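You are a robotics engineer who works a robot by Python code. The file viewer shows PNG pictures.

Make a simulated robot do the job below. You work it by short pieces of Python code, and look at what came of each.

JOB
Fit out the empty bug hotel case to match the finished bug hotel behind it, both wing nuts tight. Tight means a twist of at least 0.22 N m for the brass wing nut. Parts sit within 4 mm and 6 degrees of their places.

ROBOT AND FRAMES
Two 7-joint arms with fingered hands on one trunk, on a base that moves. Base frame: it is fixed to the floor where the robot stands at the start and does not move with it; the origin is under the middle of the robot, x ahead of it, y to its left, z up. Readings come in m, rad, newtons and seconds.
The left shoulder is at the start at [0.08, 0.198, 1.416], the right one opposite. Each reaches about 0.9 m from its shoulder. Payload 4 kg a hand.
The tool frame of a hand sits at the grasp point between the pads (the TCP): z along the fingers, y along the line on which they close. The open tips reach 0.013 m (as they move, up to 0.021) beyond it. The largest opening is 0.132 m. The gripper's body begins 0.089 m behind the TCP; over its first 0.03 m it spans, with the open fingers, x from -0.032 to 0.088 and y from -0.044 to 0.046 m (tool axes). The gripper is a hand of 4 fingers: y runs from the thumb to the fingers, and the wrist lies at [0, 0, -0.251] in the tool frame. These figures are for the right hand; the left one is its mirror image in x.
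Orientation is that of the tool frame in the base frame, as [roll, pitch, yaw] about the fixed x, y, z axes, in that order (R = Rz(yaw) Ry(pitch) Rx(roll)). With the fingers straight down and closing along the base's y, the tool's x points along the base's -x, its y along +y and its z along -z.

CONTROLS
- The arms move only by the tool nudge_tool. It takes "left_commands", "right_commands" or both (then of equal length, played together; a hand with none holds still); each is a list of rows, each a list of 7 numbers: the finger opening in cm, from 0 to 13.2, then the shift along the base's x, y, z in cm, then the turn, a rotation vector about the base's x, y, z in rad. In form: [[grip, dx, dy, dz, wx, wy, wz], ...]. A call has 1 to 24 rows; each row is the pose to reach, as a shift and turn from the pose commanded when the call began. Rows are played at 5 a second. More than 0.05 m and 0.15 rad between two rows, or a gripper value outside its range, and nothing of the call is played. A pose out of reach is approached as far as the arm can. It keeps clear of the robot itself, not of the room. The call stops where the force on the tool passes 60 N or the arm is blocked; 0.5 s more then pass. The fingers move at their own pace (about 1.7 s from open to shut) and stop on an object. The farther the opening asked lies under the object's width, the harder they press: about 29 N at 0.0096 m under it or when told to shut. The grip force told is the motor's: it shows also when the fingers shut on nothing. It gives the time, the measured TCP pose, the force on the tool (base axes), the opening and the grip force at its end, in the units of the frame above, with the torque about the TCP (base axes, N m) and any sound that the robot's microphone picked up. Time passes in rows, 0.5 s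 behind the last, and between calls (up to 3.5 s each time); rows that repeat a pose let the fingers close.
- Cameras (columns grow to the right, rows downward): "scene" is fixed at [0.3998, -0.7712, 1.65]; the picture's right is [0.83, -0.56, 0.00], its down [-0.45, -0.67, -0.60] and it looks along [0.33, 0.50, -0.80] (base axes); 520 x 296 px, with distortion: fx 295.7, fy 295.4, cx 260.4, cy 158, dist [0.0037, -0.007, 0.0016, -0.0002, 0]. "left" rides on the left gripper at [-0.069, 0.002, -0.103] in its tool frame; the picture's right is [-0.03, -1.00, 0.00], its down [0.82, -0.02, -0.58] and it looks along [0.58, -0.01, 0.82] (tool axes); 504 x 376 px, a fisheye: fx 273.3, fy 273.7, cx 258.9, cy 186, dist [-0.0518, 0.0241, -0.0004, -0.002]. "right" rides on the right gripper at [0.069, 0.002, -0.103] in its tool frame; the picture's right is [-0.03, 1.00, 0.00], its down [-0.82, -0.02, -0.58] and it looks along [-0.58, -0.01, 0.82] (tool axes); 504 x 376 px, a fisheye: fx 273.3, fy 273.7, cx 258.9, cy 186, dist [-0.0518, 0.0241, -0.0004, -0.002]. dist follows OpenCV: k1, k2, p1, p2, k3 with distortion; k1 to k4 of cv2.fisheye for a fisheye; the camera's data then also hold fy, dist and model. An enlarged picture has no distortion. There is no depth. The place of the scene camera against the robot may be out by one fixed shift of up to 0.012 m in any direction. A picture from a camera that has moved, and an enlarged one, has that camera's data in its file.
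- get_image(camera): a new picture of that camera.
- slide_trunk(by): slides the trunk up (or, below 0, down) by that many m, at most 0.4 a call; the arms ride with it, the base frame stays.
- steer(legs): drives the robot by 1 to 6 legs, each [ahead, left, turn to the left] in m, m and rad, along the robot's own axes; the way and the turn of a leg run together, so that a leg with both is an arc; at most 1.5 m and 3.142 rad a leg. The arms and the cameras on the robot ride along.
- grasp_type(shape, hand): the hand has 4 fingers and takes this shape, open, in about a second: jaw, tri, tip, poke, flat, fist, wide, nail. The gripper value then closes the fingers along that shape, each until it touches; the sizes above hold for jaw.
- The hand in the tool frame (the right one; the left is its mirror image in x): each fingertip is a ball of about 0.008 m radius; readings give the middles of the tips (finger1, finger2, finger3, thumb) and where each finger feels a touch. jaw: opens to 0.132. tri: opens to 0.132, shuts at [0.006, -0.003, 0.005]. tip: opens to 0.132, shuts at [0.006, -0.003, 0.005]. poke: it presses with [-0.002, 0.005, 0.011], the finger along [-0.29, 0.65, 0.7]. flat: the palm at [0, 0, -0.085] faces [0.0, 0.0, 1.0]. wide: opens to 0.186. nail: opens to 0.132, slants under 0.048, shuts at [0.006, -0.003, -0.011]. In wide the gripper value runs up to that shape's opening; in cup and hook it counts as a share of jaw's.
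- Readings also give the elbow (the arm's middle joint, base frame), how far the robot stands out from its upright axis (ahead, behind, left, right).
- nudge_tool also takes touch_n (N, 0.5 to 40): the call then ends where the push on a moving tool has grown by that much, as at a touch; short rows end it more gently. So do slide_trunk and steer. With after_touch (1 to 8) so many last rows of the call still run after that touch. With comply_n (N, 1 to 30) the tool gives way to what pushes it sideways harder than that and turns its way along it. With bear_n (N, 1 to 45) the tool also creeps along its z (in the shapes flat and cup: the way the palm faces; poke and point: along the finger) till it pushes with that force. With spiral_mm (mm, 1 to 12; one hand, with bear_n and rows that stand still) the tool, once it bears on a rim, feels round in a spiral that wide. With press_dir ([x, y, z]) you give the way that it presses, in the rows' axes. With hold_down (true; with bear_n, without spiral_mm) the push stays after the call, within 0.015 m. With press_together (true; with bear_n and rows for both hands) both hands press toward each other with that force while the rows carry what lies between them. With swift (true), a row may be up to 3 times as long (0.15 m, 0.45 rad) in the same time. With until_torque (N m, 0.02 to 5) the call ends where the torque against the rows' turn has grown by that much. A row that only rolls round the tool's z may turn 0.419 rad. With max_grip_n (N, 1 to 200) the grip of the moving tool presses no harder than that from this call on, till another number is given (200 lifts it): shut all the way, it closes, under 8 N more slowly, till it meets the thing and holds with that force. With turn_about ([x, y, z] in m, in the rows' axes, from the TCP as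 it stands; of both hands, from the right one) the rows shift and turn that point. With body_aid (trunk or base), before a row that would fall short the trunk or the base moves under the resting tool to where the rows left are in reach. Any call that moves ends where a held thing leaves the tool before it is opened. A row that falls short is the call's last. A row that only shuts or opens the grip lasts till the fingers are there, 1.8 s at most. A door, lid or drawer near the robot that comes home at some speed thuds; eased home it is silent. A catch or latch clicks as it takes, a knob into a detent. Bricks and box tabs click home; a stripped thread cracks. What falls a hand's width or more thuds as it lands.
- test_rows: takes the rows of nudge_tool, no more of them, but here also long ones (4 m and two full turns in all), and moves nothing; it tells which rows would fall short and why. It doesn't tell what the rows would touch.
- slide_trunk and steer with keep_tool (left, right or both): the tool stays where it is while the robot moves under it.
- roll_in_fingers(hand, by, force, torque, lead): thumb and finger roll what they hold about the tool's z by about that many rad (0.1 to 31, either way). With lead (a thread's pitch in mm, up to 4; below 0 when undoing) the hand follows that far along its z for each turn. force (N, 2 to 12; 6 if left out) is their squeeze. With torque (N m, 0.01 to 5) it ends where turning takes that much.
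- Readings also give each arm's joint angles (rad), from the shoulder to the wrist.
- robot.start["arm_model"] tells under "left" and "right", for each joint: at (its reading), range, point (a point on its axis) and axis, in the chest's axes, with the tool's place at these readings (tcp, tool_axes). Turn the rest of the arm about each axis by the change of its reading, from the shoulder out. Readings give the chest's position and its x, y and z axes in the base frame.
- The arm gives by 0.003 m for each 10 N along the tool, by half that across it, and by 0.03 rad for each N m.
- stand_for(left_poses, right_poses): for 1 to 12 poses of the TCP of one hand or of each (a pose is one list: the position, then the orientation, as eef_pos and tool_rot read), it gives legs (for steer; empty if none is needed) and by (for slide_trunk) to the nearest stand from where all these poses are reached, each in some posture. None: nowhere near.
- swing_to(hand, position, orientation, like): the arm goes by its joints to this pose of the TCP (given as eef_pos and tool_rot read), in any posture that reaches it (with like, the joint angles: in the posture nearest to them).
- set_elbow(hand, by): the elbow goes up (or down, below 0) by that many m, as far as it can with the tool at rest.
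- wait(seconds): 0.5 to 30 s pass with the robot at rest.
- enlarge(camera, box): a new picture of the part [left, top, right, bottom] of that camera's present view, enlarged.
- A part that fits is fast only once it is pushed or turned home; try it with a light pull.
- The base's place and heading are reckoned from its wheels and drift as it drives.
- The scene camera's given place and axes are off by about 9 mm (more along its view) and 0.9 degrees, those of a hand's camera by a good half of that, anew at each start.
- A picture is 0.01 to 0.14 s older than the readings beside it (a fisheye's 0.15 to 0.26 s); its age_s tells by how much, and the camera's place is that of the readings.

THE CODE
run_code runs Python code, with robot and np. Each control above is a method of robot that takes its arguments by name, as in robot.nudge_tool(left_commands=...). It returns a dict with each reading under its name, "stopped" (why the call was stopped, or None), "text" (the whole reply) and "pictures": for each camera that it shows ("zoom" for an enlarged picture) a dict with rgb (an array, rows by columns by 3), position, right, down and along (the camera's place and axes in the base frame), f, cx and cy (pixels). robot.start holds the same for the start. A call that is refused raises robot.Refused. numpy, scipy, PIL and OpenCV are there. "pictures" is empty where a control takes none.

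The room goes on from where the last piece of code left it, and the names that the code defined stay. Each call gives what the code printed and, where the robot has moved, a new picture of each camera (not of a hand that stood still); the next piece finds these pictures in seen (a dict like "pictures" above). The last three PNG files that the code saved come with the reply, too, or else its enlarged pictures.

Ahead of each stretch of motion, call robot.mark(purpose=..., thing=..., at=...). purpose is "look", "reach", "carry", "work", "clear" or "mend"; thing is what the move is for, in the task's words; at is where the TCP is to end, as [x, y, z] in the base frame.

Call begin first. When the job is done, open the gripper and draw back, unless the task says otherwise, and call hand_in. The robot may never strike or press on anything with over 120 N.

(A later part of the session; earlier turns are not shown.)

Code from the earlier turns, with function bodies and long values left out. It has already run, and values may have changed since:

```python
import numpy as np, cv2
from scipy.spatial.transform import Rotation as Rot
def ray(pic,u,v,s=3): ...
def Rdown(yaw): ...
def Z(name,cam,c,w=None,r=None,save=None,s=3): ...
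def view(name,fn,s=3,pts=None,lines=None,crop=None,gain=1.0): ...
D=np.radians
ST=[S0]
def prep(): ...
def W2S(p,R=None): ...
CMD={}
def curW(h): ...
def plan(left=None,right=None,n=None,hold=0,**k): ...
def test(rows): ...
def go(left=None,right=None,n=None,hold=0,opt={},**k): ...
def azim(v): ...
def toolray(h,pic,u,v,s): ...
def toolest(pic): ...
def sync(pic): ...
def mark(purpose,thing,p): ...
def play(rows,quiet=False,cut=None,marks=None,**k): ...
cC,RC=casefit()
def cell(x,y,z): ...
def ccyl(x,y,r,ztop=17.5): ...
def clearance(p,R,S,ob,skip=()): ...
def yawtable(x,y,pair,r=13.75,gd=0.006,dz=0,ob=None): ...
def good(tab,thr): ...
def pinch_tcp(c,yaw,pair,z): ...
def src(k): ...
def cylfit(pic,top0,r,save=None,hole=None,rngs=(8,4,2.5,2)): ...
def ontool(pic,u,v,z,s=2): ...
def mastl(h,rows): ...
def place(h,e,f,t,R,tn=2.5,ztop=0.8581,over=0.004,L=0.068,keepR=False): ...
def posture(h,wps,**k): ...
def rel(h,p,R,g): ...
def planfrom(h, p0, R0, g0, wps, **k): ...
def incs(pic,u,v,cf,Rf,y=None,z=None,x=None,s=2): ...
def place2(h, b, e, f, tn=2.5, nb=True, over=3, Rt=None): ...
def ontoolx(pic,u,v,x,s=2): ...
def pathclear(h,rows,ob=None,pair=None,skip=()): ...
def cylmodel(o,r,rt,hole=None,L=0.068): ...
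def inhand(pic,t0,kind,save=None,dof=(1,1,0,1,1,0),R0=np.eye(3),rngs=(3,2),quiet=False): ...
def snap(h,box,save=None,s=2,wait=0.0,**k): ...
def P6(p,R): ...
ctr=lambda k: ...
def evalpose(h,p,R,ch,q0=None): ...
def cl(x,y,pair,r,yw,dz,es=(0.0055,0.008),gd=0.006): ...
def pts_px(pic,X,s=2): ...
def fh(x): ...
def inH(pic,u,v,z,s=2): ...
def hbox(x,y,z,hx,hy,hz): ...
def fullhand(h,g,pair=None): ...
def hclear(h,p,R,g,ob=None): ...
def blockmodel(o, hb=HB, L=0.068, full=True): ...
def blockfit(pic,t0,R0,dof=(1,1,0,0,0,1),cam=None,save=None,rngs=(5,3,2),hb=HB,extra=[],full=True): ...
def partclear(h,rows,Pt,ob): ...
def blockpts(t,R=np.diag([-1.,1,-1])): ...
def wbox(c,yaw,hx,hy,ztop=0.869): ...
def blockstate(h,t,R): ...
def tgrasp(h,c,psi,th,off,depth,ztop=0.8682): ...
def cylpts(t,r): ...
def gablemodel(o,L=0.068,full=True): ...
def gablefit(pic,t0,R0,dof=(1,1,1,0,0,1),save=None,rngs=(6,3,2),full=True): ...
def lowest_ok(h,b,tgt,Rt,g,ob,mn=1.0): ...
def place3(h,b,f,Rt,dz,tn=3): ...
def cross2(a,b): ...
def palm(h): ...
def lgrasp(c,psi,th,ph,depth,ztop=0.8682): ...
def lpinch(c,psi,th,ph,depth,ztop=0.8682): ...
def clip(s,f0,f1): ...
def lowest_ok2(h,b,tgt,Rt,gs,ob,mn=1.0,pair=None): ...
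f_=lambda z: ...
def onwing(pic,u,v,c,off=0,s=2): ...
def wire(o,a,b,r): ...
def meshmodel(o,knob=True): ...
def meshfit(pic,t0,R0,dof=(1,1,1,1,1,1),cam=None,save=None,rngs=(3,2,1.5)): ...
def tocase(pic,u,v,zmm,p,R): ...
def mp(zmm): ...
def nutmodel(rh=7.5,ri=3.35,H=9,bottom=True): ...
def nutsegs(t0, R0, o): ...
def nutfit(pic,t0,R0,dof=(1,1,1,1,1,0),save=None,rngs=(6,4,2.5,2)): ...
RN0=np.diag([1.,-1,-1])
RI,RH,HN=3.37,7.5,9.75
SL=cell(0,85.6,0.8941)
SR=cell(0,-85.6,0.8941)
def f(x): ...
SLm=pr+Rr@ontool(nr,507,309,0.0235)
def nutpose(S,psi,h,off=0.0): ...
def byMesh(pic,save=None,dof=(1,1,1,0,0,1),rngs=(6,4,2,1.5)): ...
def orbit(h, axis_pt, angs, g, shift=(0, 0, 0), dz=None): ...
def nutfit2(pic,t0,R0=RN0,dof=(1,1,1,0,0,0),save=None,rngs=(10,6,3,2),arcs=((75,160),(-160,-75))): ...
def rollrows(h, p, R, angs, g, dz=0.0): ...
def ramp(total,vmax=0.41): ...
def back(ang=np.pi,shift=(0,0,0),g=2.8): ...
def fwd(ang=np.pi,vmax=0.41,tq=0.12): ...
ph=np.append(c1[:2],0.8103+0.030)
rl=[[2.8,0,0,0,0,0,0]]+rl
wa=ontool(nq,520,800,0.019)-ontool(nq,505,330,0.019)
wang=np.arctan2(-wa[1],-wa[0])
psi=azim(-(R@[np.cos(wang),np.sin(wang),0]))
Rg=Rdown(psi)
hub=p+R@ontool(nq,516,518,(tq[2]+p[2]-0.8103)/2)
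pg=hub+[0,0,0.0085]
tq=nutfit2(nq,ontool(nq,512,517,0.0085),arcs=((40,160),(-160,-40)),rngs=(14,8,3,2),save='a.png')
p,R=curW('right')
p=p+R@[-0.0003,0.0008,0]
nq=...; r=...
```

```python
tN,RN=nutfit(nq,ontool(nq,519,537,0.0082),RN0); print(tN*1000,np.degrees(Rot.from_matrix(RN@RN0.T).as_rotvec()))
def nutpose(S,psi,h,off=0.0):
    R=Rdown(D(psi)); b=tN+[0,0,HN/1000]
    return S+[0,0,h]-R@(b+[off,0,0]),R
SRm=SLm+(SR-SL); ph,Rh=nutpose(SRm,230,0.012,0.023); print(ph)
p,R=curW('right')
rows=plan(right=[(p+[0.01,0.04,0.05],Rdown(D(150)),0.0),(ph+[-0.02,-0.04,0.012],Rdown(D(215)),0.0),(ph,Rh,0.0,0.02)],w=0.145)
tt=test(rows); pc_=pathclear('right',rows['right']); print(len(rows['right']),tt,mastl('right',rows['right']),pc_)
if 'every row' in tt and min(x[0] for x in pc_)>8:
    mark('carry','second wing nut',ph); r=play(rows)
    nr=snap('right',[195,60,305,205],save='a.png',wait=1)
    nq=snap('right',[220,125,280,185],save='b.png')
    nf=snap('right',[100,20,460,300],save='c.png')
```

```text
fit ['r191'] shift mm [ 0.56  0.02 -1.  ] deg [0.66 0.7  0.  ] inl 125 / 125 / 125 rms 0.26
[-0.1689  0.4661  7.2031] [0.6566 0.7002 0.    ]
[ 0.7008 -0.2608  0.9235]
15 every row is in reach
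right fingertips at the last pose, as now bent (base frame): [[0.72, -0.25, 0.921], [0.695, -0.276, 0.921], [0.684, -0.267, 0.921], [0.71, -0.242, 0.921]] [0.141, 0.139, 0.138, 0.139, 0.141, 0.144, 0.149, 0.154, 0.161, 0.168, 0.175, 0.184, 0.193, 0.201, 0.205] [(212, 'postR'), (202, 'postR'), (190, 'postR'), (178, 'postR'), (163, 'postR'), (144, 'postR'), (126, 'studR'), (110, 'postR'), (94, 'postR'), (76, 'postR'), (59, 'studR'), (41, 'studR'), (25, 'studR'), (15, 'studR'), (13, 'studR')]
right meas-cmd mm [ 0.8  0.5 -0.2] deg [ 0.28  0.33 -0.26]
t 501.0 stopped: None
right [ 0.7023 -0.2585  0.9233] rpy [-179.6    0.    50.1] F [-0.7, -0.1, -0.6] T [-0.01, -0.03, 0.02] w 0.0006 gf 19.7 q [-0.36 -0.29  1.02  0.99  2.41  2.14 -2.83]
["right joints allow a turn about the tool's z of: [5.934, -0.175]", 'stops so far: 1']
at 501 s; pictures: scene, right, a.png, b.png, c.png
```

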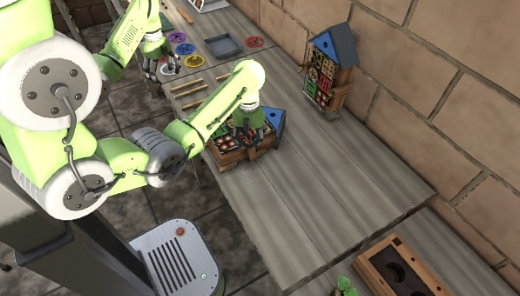

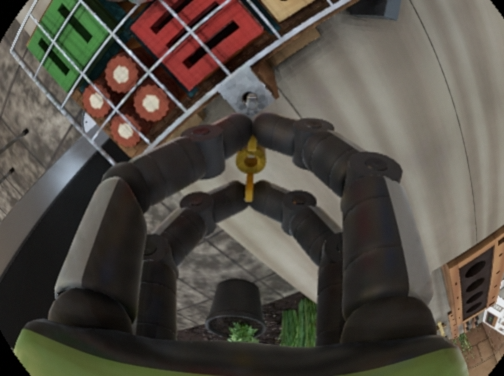

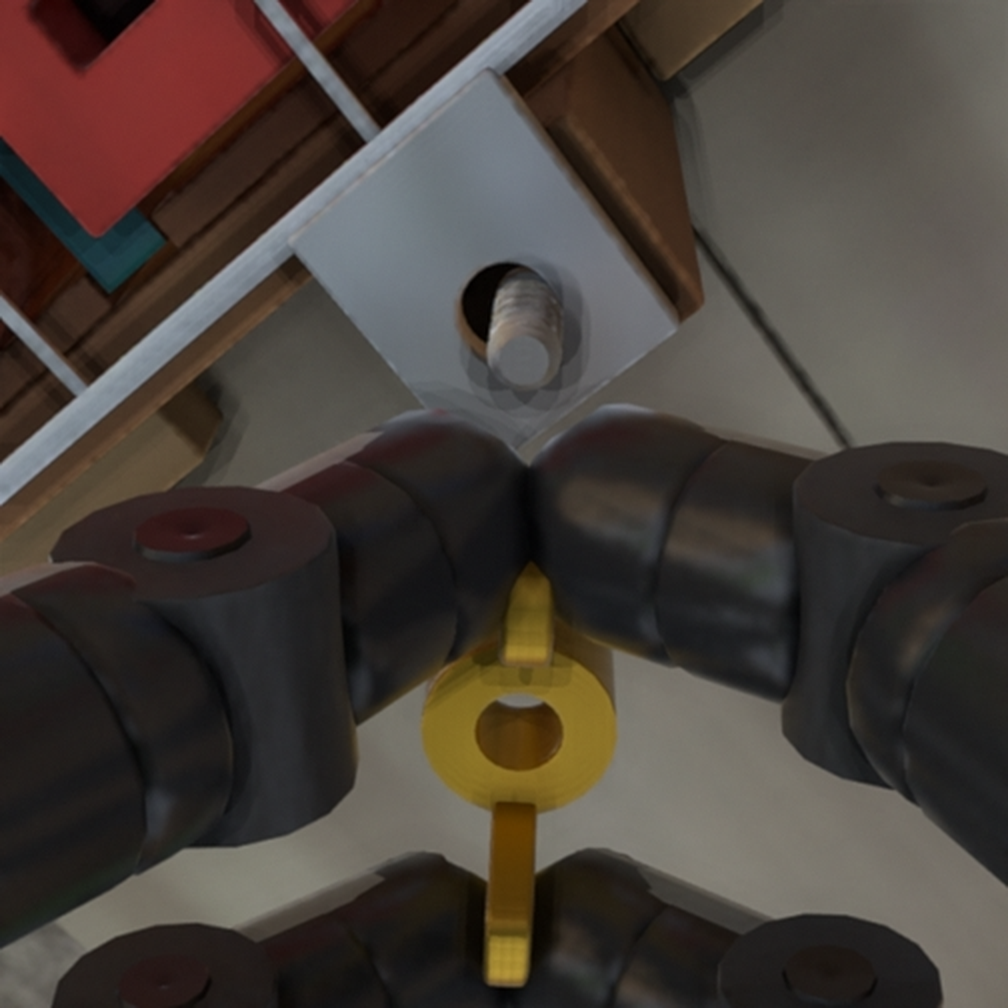

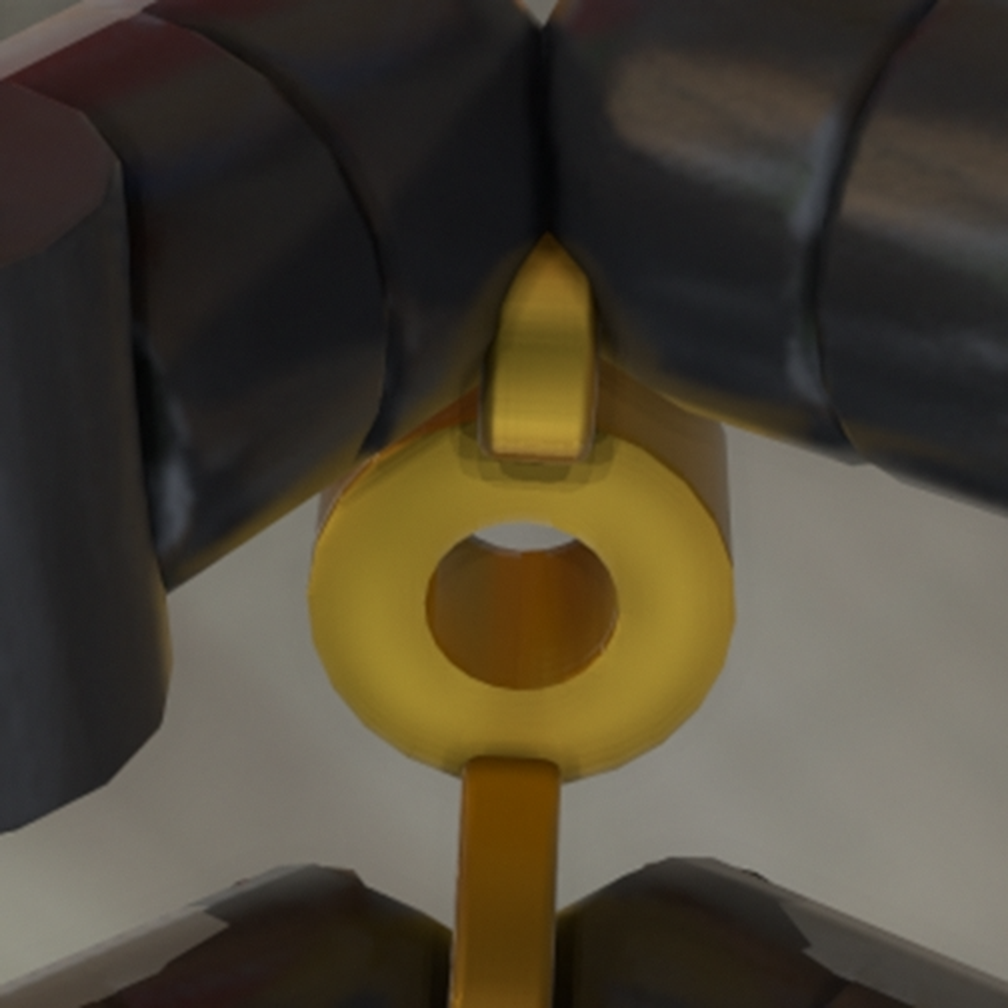

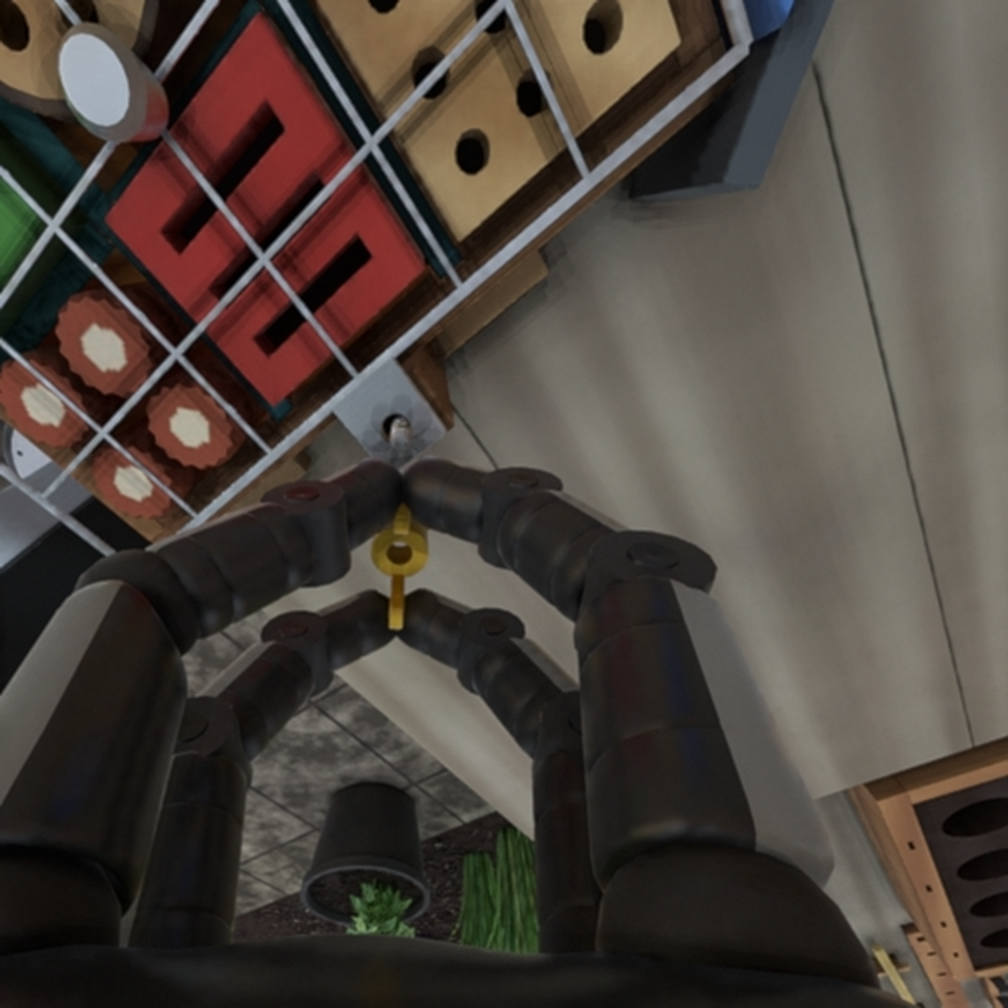

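```python
tN,RN=nutfit(nq,tN,RN); print(tN*1000,np.degrees(Rot.from_matrix(RN@RN0.T).as_rotvec()))
nf=snap('right',[20,0,400,200])
p2,R2=byMesh(nf,save='a.png'); print(p2,toolest(nf)[0])
o,d=toolray('right',nr,523,360,2); o=p2+R2@o; d=R2@d; SRm=o+d*(SLm[2]-o[2])/d[2]; print(SRm,np.linalg.norm(SRm-SLm),R2.T@(SRm-p2)*1000)
CMD['right']=W2S(p2,R2)
ph,Rh=nutpose(SRm,230,0.002); pm,_=nutpose(SRm,230,0.007,0.004)
mark('carry','second wing nut',ph)
r=go(right=[(pm,Rh,0.0,0.008),(ph,Rh,0.0,0.003)],smooth=0.4)
nf=snap('right',[20,0,400,200],wait=1); p2,R2=byMesh(nf)
b=tN+[0,0,HN/1000]
print('stud - nut bottom, world',(SRm-(p2+R2@b))*1000)
nl2=snap('left',[205,325,265,370],save='b.png')
Z('s1','scene',(249,140),40,r=ST[0]); prep(); view('s1','c.png',2)
```

```text
fit ['r193'] shift mm [ 0.42  0.01 -0.41] deg [-0.25 -0.18  0.  ] inl 124 / 125 / 125 rms 0.41
[0.2513 0.4729 6.797 ] [ 0.4024  0.5215 -0.0005]
fit ['r195'] shift mm [ 0.07  0.42 -0.16] deg [0.   0.   0.25] inl 1597 / 1821 / 2520 rms 0.42
[ 0.7008 -0.2611  0.9238] [ 0.7014 -0.2608  0.9237]
[ 0.7153 -0.2453  0.8946] 0.17290236207631193 [21.3719  0.9583 29.2533]
right meas-cmd mm [-0.2  2.7  0.3] deg [-0.07  0.01  0.19]
t 502.3 stopped: None
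right [ 0.7151 -0.2406  0.9134] rpy [180.    0.1  50.6] F [-0.7, 0.0, -0.3] T [0.04, 0.02, 0.02] w 0.0006 gf 20.1 q [-0.39 -0.19  0.95  0.94  2.43  2.09 -2.78]
["right joints allow a turn about the tool's z of: [5.934, -0.349]", 'stops so far: 1']
fit ['r196'] shift mm [ 0.29  2.15 -3.42] deg [0.   0.   0.15] inl 1552 / 1823 / 2520 rms 0.43
stud - nut bottom, world [ 0.4248  0.467  -5.3956]
at 502 s; pictures: scene, right, a.png, b.png, c.png
```

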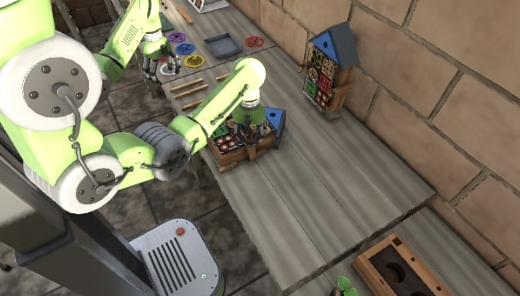

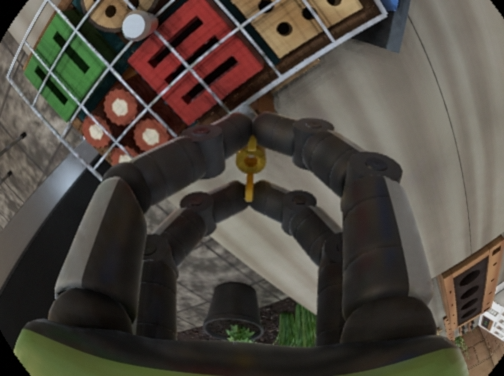

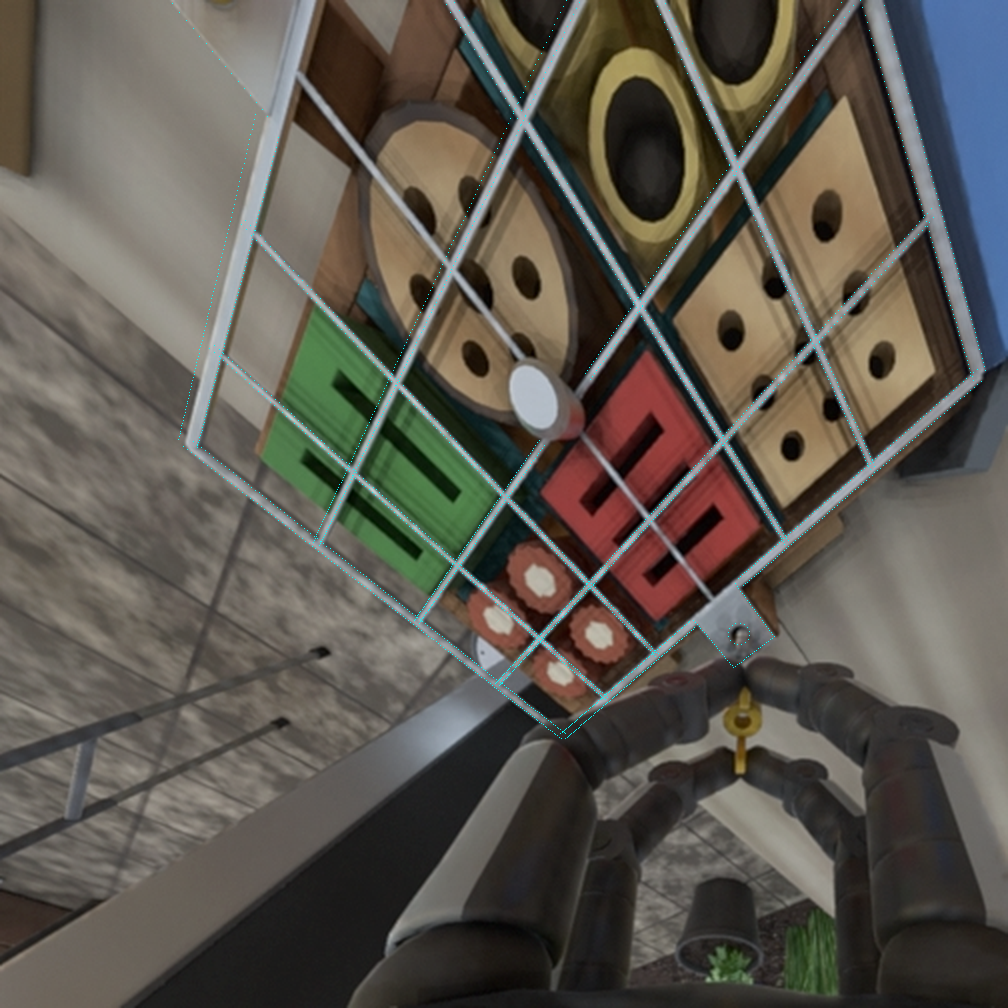

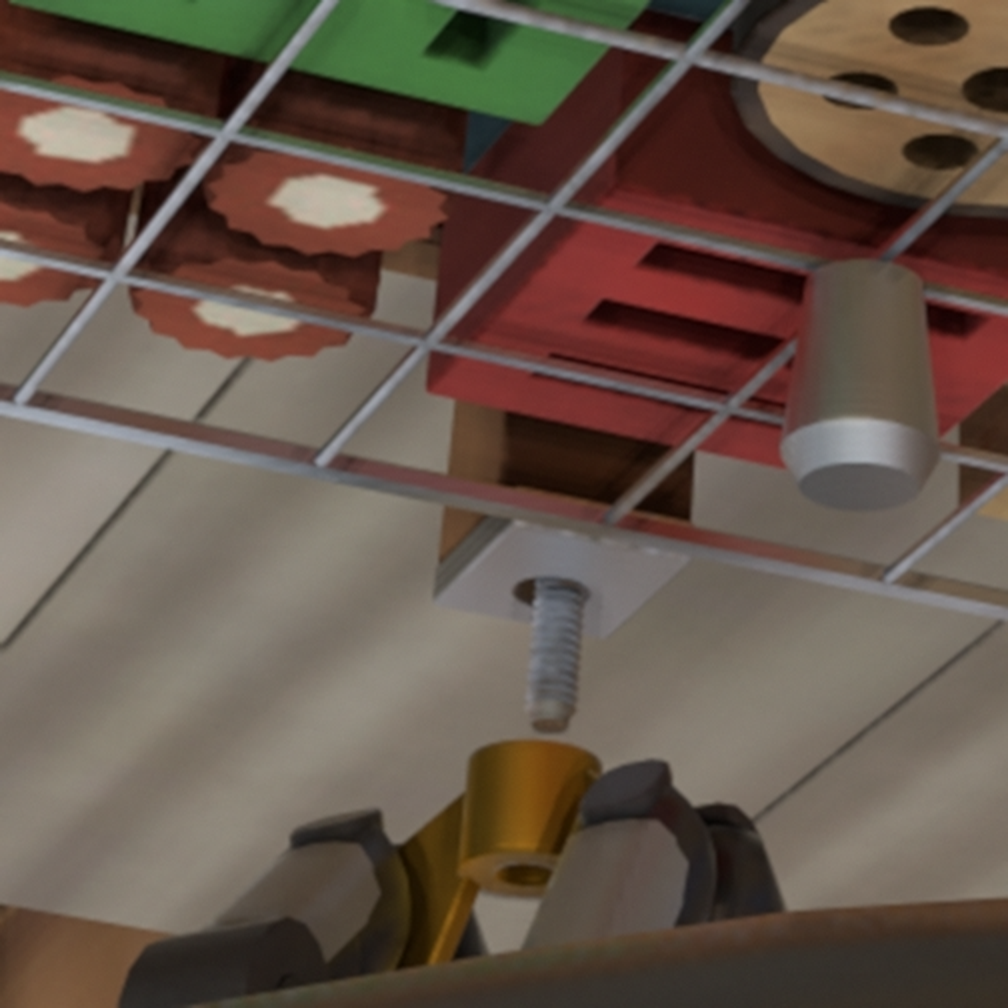

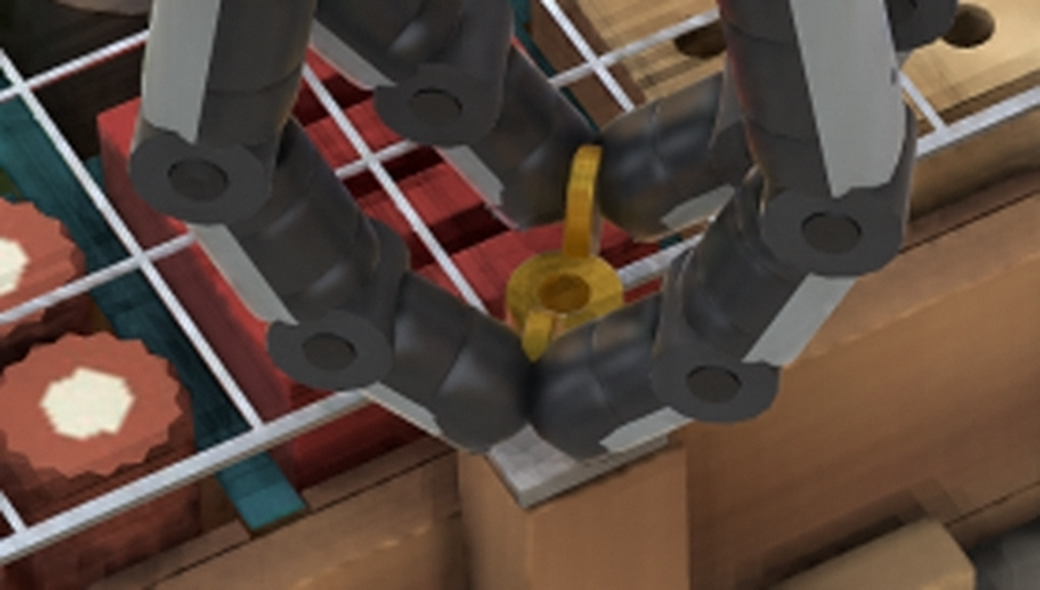

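```python
pA,RA=byMesh('r195')
def onzR(u,v,z):
    o,d=toolray('right',nr,u,v,2); o=pA+RA@o; d=RA@d; return o+d*(z-o[2])/d[2]
zt=SRm[2]-0.0125
k1,k2,k3=onzR(488,68,zt),onzR(678,325,zt),onzR(290,240,zt); k4=k2+(k3-k1)*22/np.linalg.norm(k3-k1)/1000
print(np.linalg.norm(k3-k1),[np.round(RC.T@(k-SRm)*1000,1) for k in(k1,k2,k3,k4,onzR(517,445,zt))])
def rayerr(pic,u,v,P):
    o,d=ray(pic,u,v,2); d=d/np.linalg.norm(d); return o+d*((P-o)@d)-P,d
hubtop=p2+R2@tN; bot=p2+R2@b
eS0,dS=rayerr('s1',523,491,k4); eS1,_=rayerr('s1',565,293,hubtop)
eL0,dL=rayerr(nl2,548,724,SRm); eL1,_=rayerr(nl2,534.5,765,bot)
A=np.r_[np.eye(3)-np.outer(dS,dS),np.eye(3)-np.outer(dL,dL)]; y=np.r_[eS1-eS0,eL1-eL0]
x=np.linalg.lstsq(A,y,rcond=None)[0]; print('nut is off its estimate by',x*1000,'res',np.round((A@x-y)*1000,2))
print('stud - nut bottom',(SRm-bot-x)*1000)
```

```text
fit ['r195'] shift mm [ 0.08  0.41 -0.16] deg [0.   0.   0.25] inl 1601 / 1823 / 2520 rms 0.42
0.02149683182942666 [array([  9.5,  16.8, -12.5]), array([  9.5,  -8.8, -12.5]), array([-12. ,  16.9, -12.5]), array([-12.5,  -8.7, -12.5]), array([ -8.2,  -8.6, -12.5])]
nut is off its estimate by [-0.8335 -0.939  -2.1242] res [ 0.49  0.06  0.25 -0.49 -0.06 -0.24]
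stud - nut bottom [ 1.2583  1.406  -3.2714]
at 502 s; pictures: none, as the robot has not moved
```

```python
CMD.pop('right',None) if False else None
pc_,Rc_=curW('right')
tgt=pc_+[0.0009,0.0007,0]
mark('carry','second wing nut',tgt-[0,0,0.012])
rows=[rel('right',tgt-[0,0,h/1000],Rc_,0.0) for h in (0.8,2.2,3.5,4.7,6,7.5,9,10.5,12,13.2,14.4)]
r=play({'right':rows},touch_n=3)
nq=snap('right',[220,125,280,185],save='a.png',wait=1)
nl2=snap('left',[205,325,265,370],save='b.png')
print(r['right_touch'])
```

```text
right meas-cmd mm [0.  0.3 5.9] deg [-0.05 -0.15  0.19]
t 504.8 stopped: stopped in row 10 (right hand): the force on the tool changed by as much as was asked; the commanded pose now lies on the row's line, as far along as the tool got
right [ 0.7162 -0.2423  0.9046] rpy [179.9  -0.1  50.6] F [-0.3, -0.9, 0.3] T [-0.01, 0.02, -0.01] w 0.0006 gf 20.2 q [-0.39 -0.18  0.92  0.93  2.45  2.05 -2.76]
["right joints allow a turn about the tool's z of: [5.934, -0.349]", 'stops so far: 1', "stopped in row 10 (right hand): the force on the tool changed by as much as was asked; the commanded pose now lies on the row's line, as far along as the tool got"]
[[0.0184, 0.004, 0.0046], [-0.0181, 0.0009, 0.0041], [-0.0169, -0.0035, 0.0036], [0.0181, -0.0002, 0.0038]]
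at 505 s; pictures: scene, right, a.png, b.png
```

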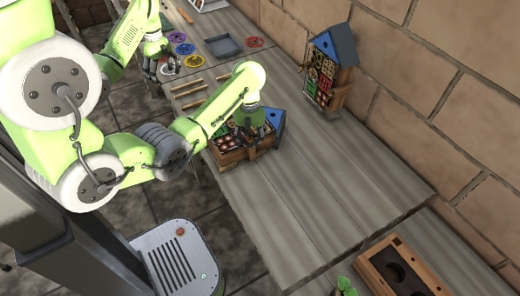

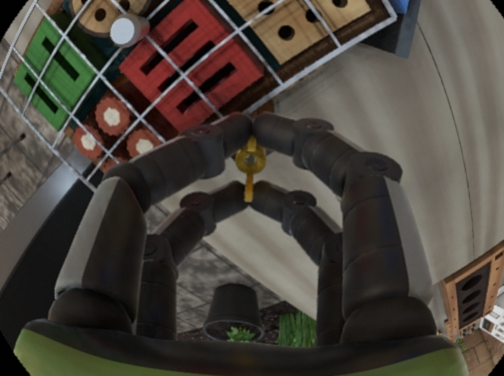

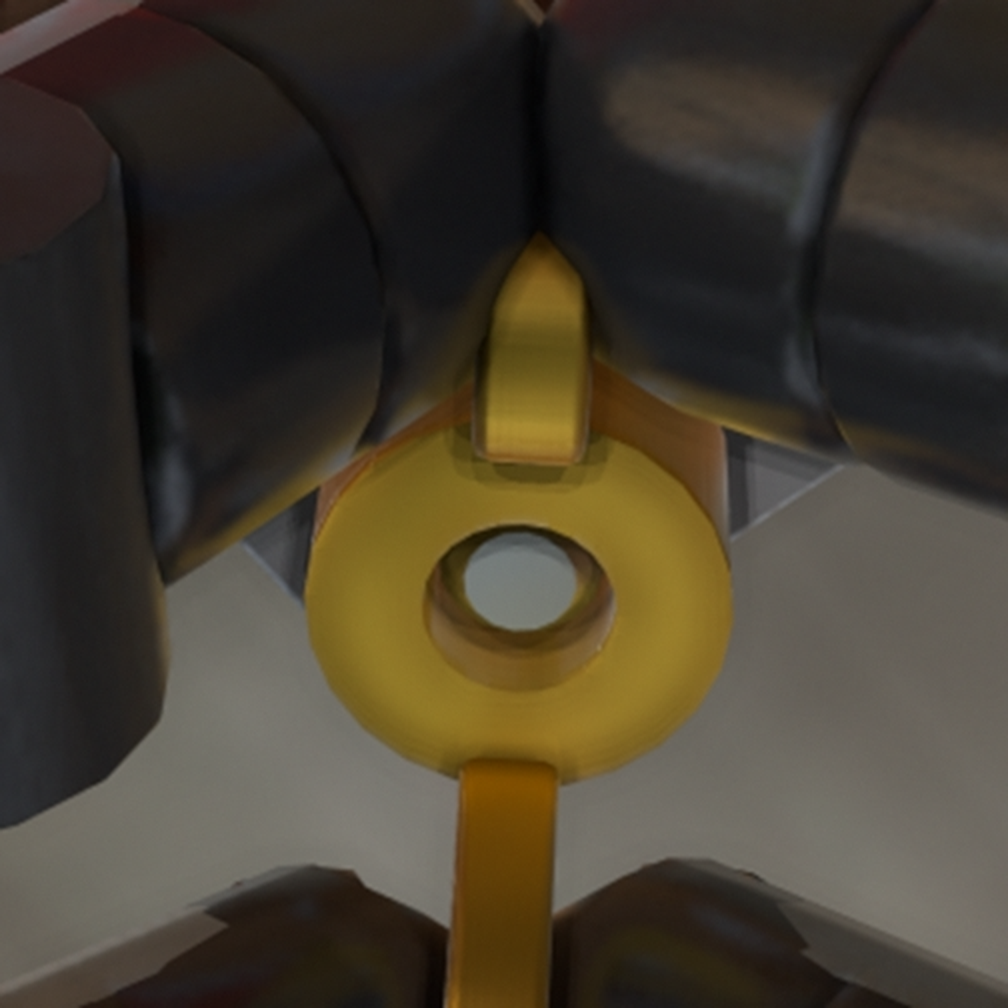

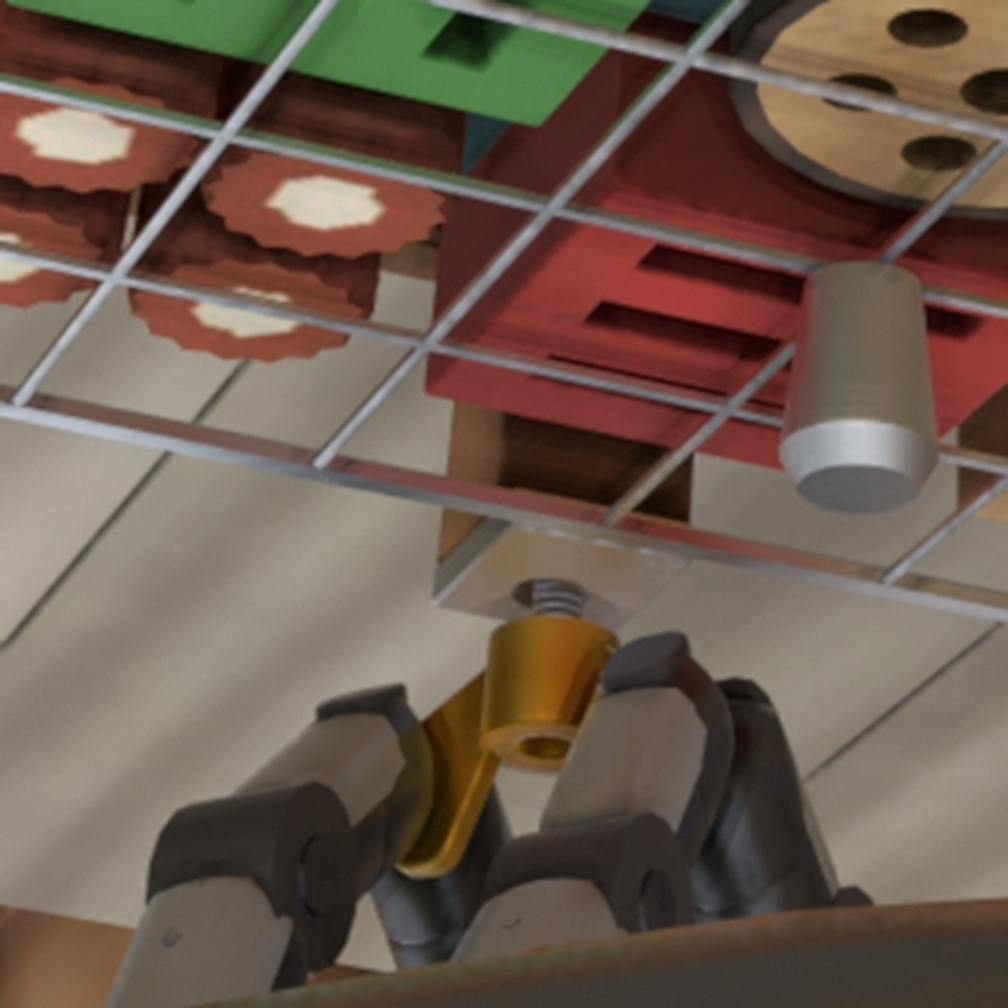

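```python
CMD.pop('right',None); p,R=curW('right')
a=np.cumsum([0.08,0.16,0.24]+[0.34]*15+[0.15]); print(a[-1])
mark('work','second wing nut',p-[0,0,0.001])
r=play({'right':rollrows('right',p,R,a,0.0)},bear_n=3,until_torque=0.15)
nq=snap('right',[220,125,280,185],save='a.png',wait=1)
nl2=snap('left',[205,325,265,370],save='b.png')
print(r['right_touch'])
```

```text
5.7299999999999995
right meas-cmd mm [-0.3  1.7 -2.3] deg [ 0.21  0.04 -0.07]
t 509.1 stopped: None
right [ 0.7159 -0.2406  0.9023] rpy [179.9  -0.2  82.2] F [-0.4, -4.1, 2.6] T [-0.01, 0.04, -0.01] w 0.0005 gf 19.7 q [-0.38  0.09  0.29  1.43  2.32  2.28  2.84]
["right joints allow a turn about the tool's z of: [0.175, -5.934]", 'stops so far: 1']
[[0.0184, 0.0025, 0.0034], [-0.0175, 0.0015, 0.004], [-0.0186, -0.0029, 0.0039], [0.0184, 0.0006, 0.0032]]
at 509 s; pictures: scene, right, a.png, b.png
```

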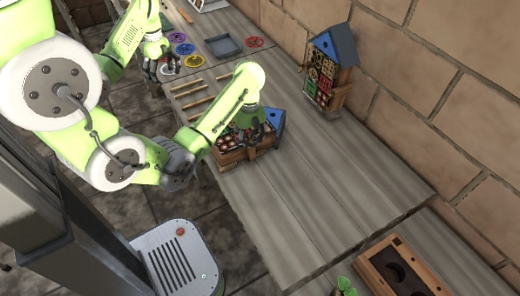

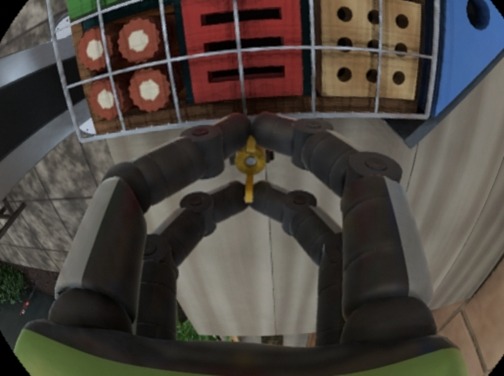

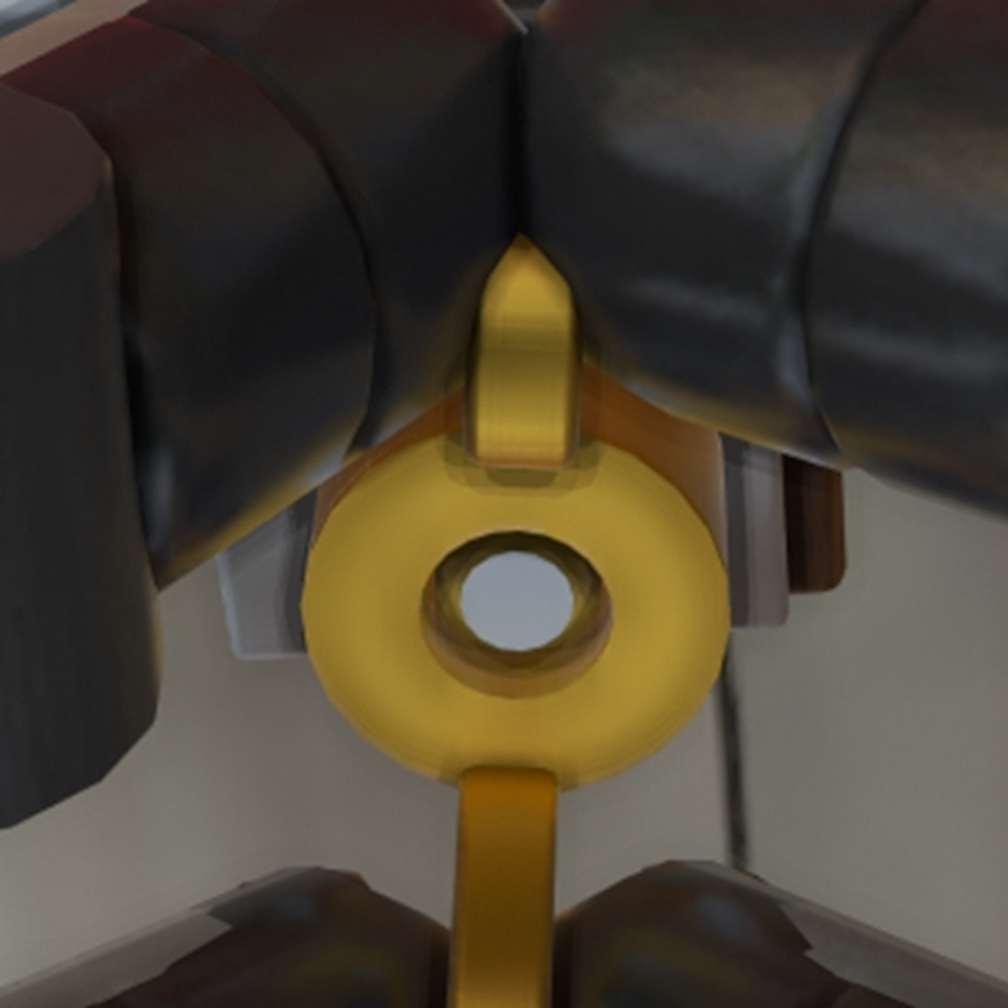

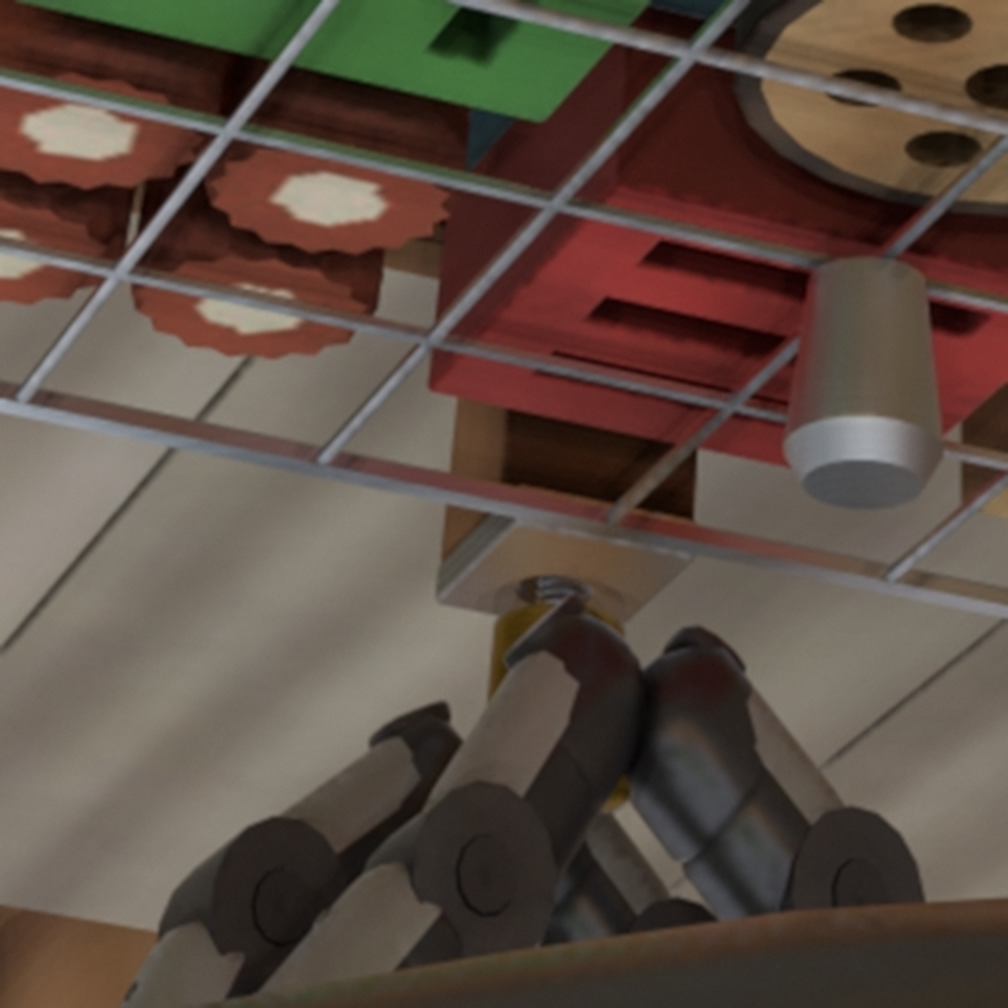

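```python
mark('work','second wing nut',curW('right')[0]-[0,0,0.001])
PITCH=0.00125
for i in range(5):
    r=back(shift=(0,-0.0008,0.0024) if i==0 else (0,0,0))
    print(' closed: F',r['right_force'],'T',r['right_wrist_torque'],'gf',r['right_gripper_force'],[x is not None for x in (r.get('right_touch') or [])])
    if r['stopped'] or sum(x is not None for x in (r.get('right_touch') or []))<3: break
    r=fwd()
    if r['stopped']: break
nq=snap('right',[205,105,295,215],save='a.png',wait=1)
nl2=snap('left',[205,325,265,370],save='b.png')
```

```text
closed: F [-1.6, 0.2, 0.3] T [-0.01, 0.02, -0.01] gf 20.3 [True, True, True, True]
t 517.5 psi -97.5 z 0.9027 F [0.8, -1.8, 0.2] T [0.0, -0.07, 0.06] gf 20.7 touch [True, True, True, True] None
 closed: F [0.5, 0.0, 0.1] T [0.0, 0.01, 0.02] gf 17.4 [False, True, True, True]
t 524.9 psi -97.6 z 0.9035 F [-1.1, -4.2, -0.3] T [0.02, -0.07, 0.03] gf 20.1 touch [True, True, True, True] None
 closed: F [0.0, 0.5, -0.2] T [-0.04, 0.01, -0.03] gf 19.9 [True, True, True, True]
t 533.0 psi -97.6 z 0.9029 F [1.2, -2.3, 0.2] T [-0.01, 0.01, 0.03] gf 19.3 touch [True, True, True, True] None
 closed: F [-0.7, -0.9, -0.5] T [-0.02, -0.02, 0.04] gf 20.1 [True, True, True, True]
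t 540.3 psi -97.6 z 0.9016 F [2.9, 1.8, 0.3] T [0.02, -0.01, 0.02] gf 19.8 touch [True, True, True, True] None
 closed: F [0.1, 0.3, -0.5] T [0.01, 0.01, 0.0] gf 20.0 [True, True, True, True]
t 547.5 psi -97.4 z 0.9007 F [-0.2, 1.4, 0.6] T [0.02, 0.0, 0.04] gf 14.5 touch [True, True, True, True] None
at 547 s; pictures: scene, a.png, b.png
```

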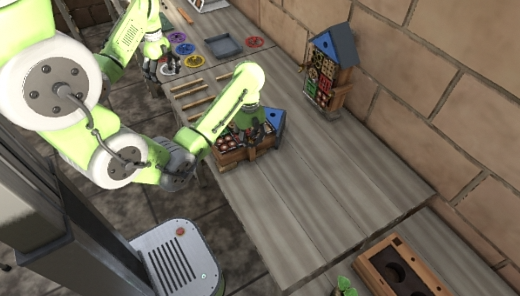

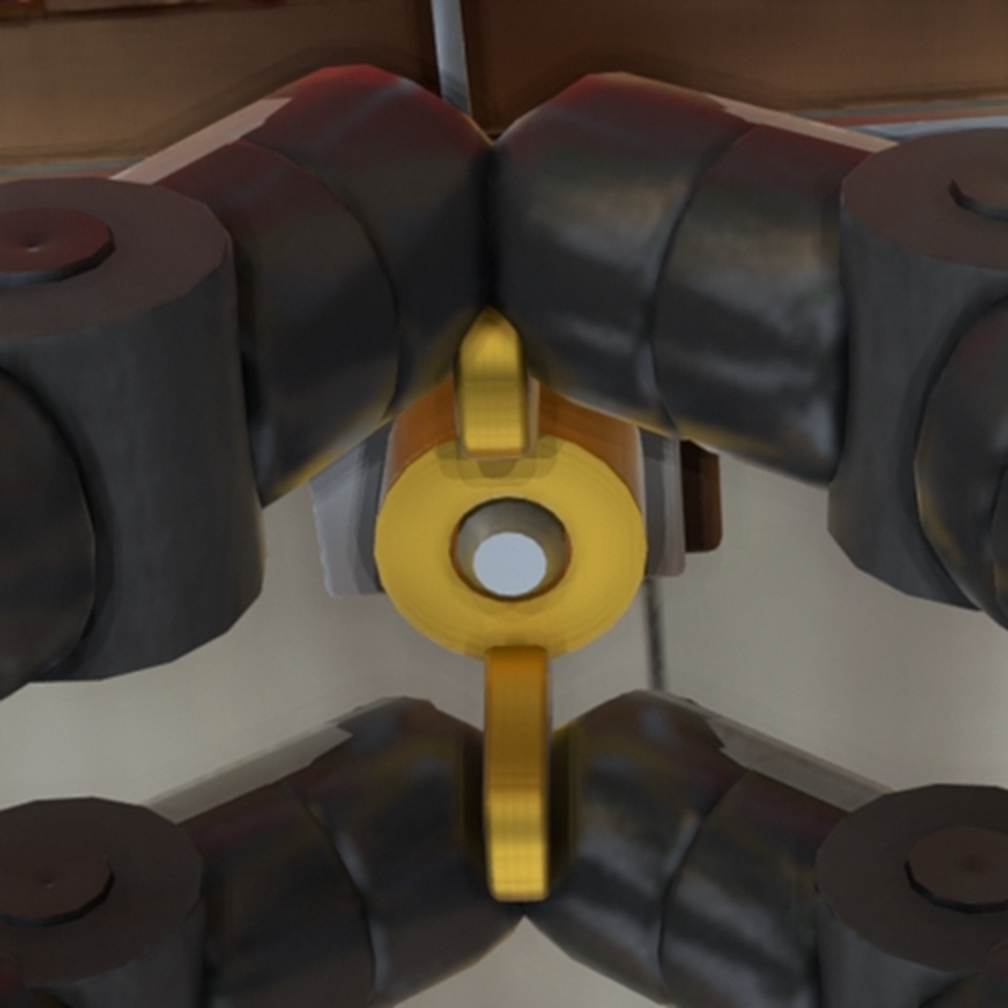

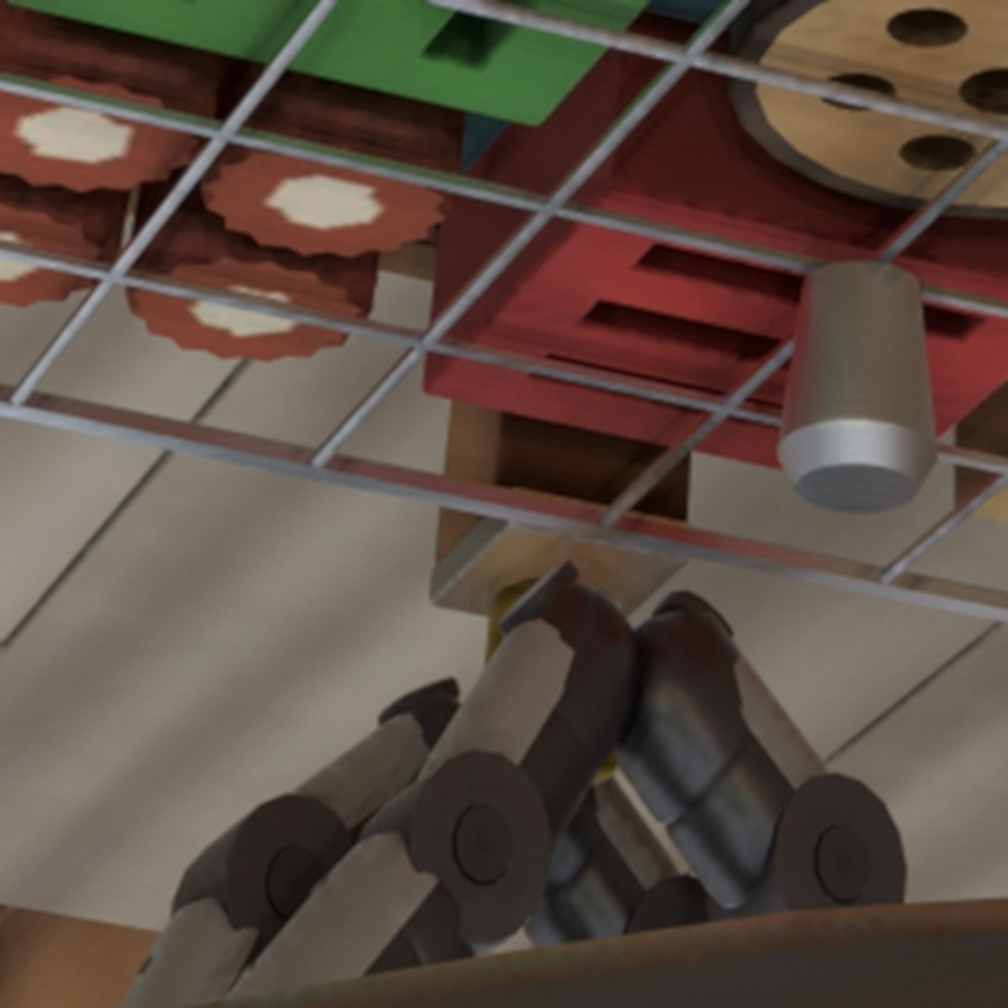

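```python
tq=nutfit2(nq,ontool(nq,511,550,0.0085),arcs=((60,160),(-160,-60))); print(tq*1000)
p,R=curW('right'); sh=R@[tq[0]*0.6,0,0]+[0,0,np.clip(0.0095-tq[2],-0.001,0.0015)]; print(sh)
def back(ang=np.pi,shift=(0,0,0),g=2.8):
    p,R=curW('right'); p=p+np.array(shift)
    rows=[[g,0,0,0,0,0,0]]+([rel('right',p,R,g)] if np.linalg.norm(shift)>0.0008 else [])+rollrows('right',p,R,ramp(-ang),g)
    rows+=[[0.0]+rows[-1][1:]]
    return play({'right':rows},quiet=True,max_grip_n=25)
mark('work','second wing nut',p)
for i,vm in enumerate((0.3,0.16)):
    r=back(shift=sh if i==0 else (0,0,0))
    print(' closed: F',r['right_force'],'T',r['right_wrist_torque'],'gf',r['right_gripper_force'],[x is not None for x in (r.get('right_touch') or [])])
    if r['stopped'] or sum(x is not None for x in (r.get('right_touch') or []))<3: break
    r=fwd(vmax=vm,tq=0.12)
    if r['stopped'] or abs(r['right_wrist_torque'][2])>0.1: break
nq=snap('right',[205,105,295,215],save='a.png',wait=1)
nl2=snap('left',[205,325,265,370],save='b.png')
print([l for l in r['text'].split('\n') if 'allow' in l])
```

```text
fit ['r202'] shift mm [ 0.81  0.02 -1.36] deg [0. 0. 0.] inl 130 / 132 / 132 rms 0.34
[-0.9763 -0.0109  7.1387]
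[-0.0001 -0.0006  0.0015]
 closed: F [0.2, 0.4, -0.2] T [0.01, -0.01, -0.01] gf 24.8 [True, True, True, True]
t 555.7 psi -97.9 z 0.9015 F [0.0, 2.3, -0.4] T [-0.03, 0.0, 0.03] gf 25.4 touch [True, True, True, True] None
 closed: F [-0.9, 0.0, -0.3] T [-0.03, 0.0, -0.04] gf 24.8 [True, True, True, True]
stopped in row 12 (right hand): the torque grew by the amount asked; the commanded pose is now the measured one
t 563.9 psi -13.3 z 0.9028 F [-0.6, 1.9, 0.4] T [-0.02, -0.03, -0.02] gf 25.0 touch [True, True, True, True] stopped in row 12 (right hand): the torque grew by the amount asked; the commanded pose is now the measured one
["right joints allow a turn about the tool's z of: [1.571, -4.538]"]
at 564 s; pictures: scene, right, a.png, b.png
```

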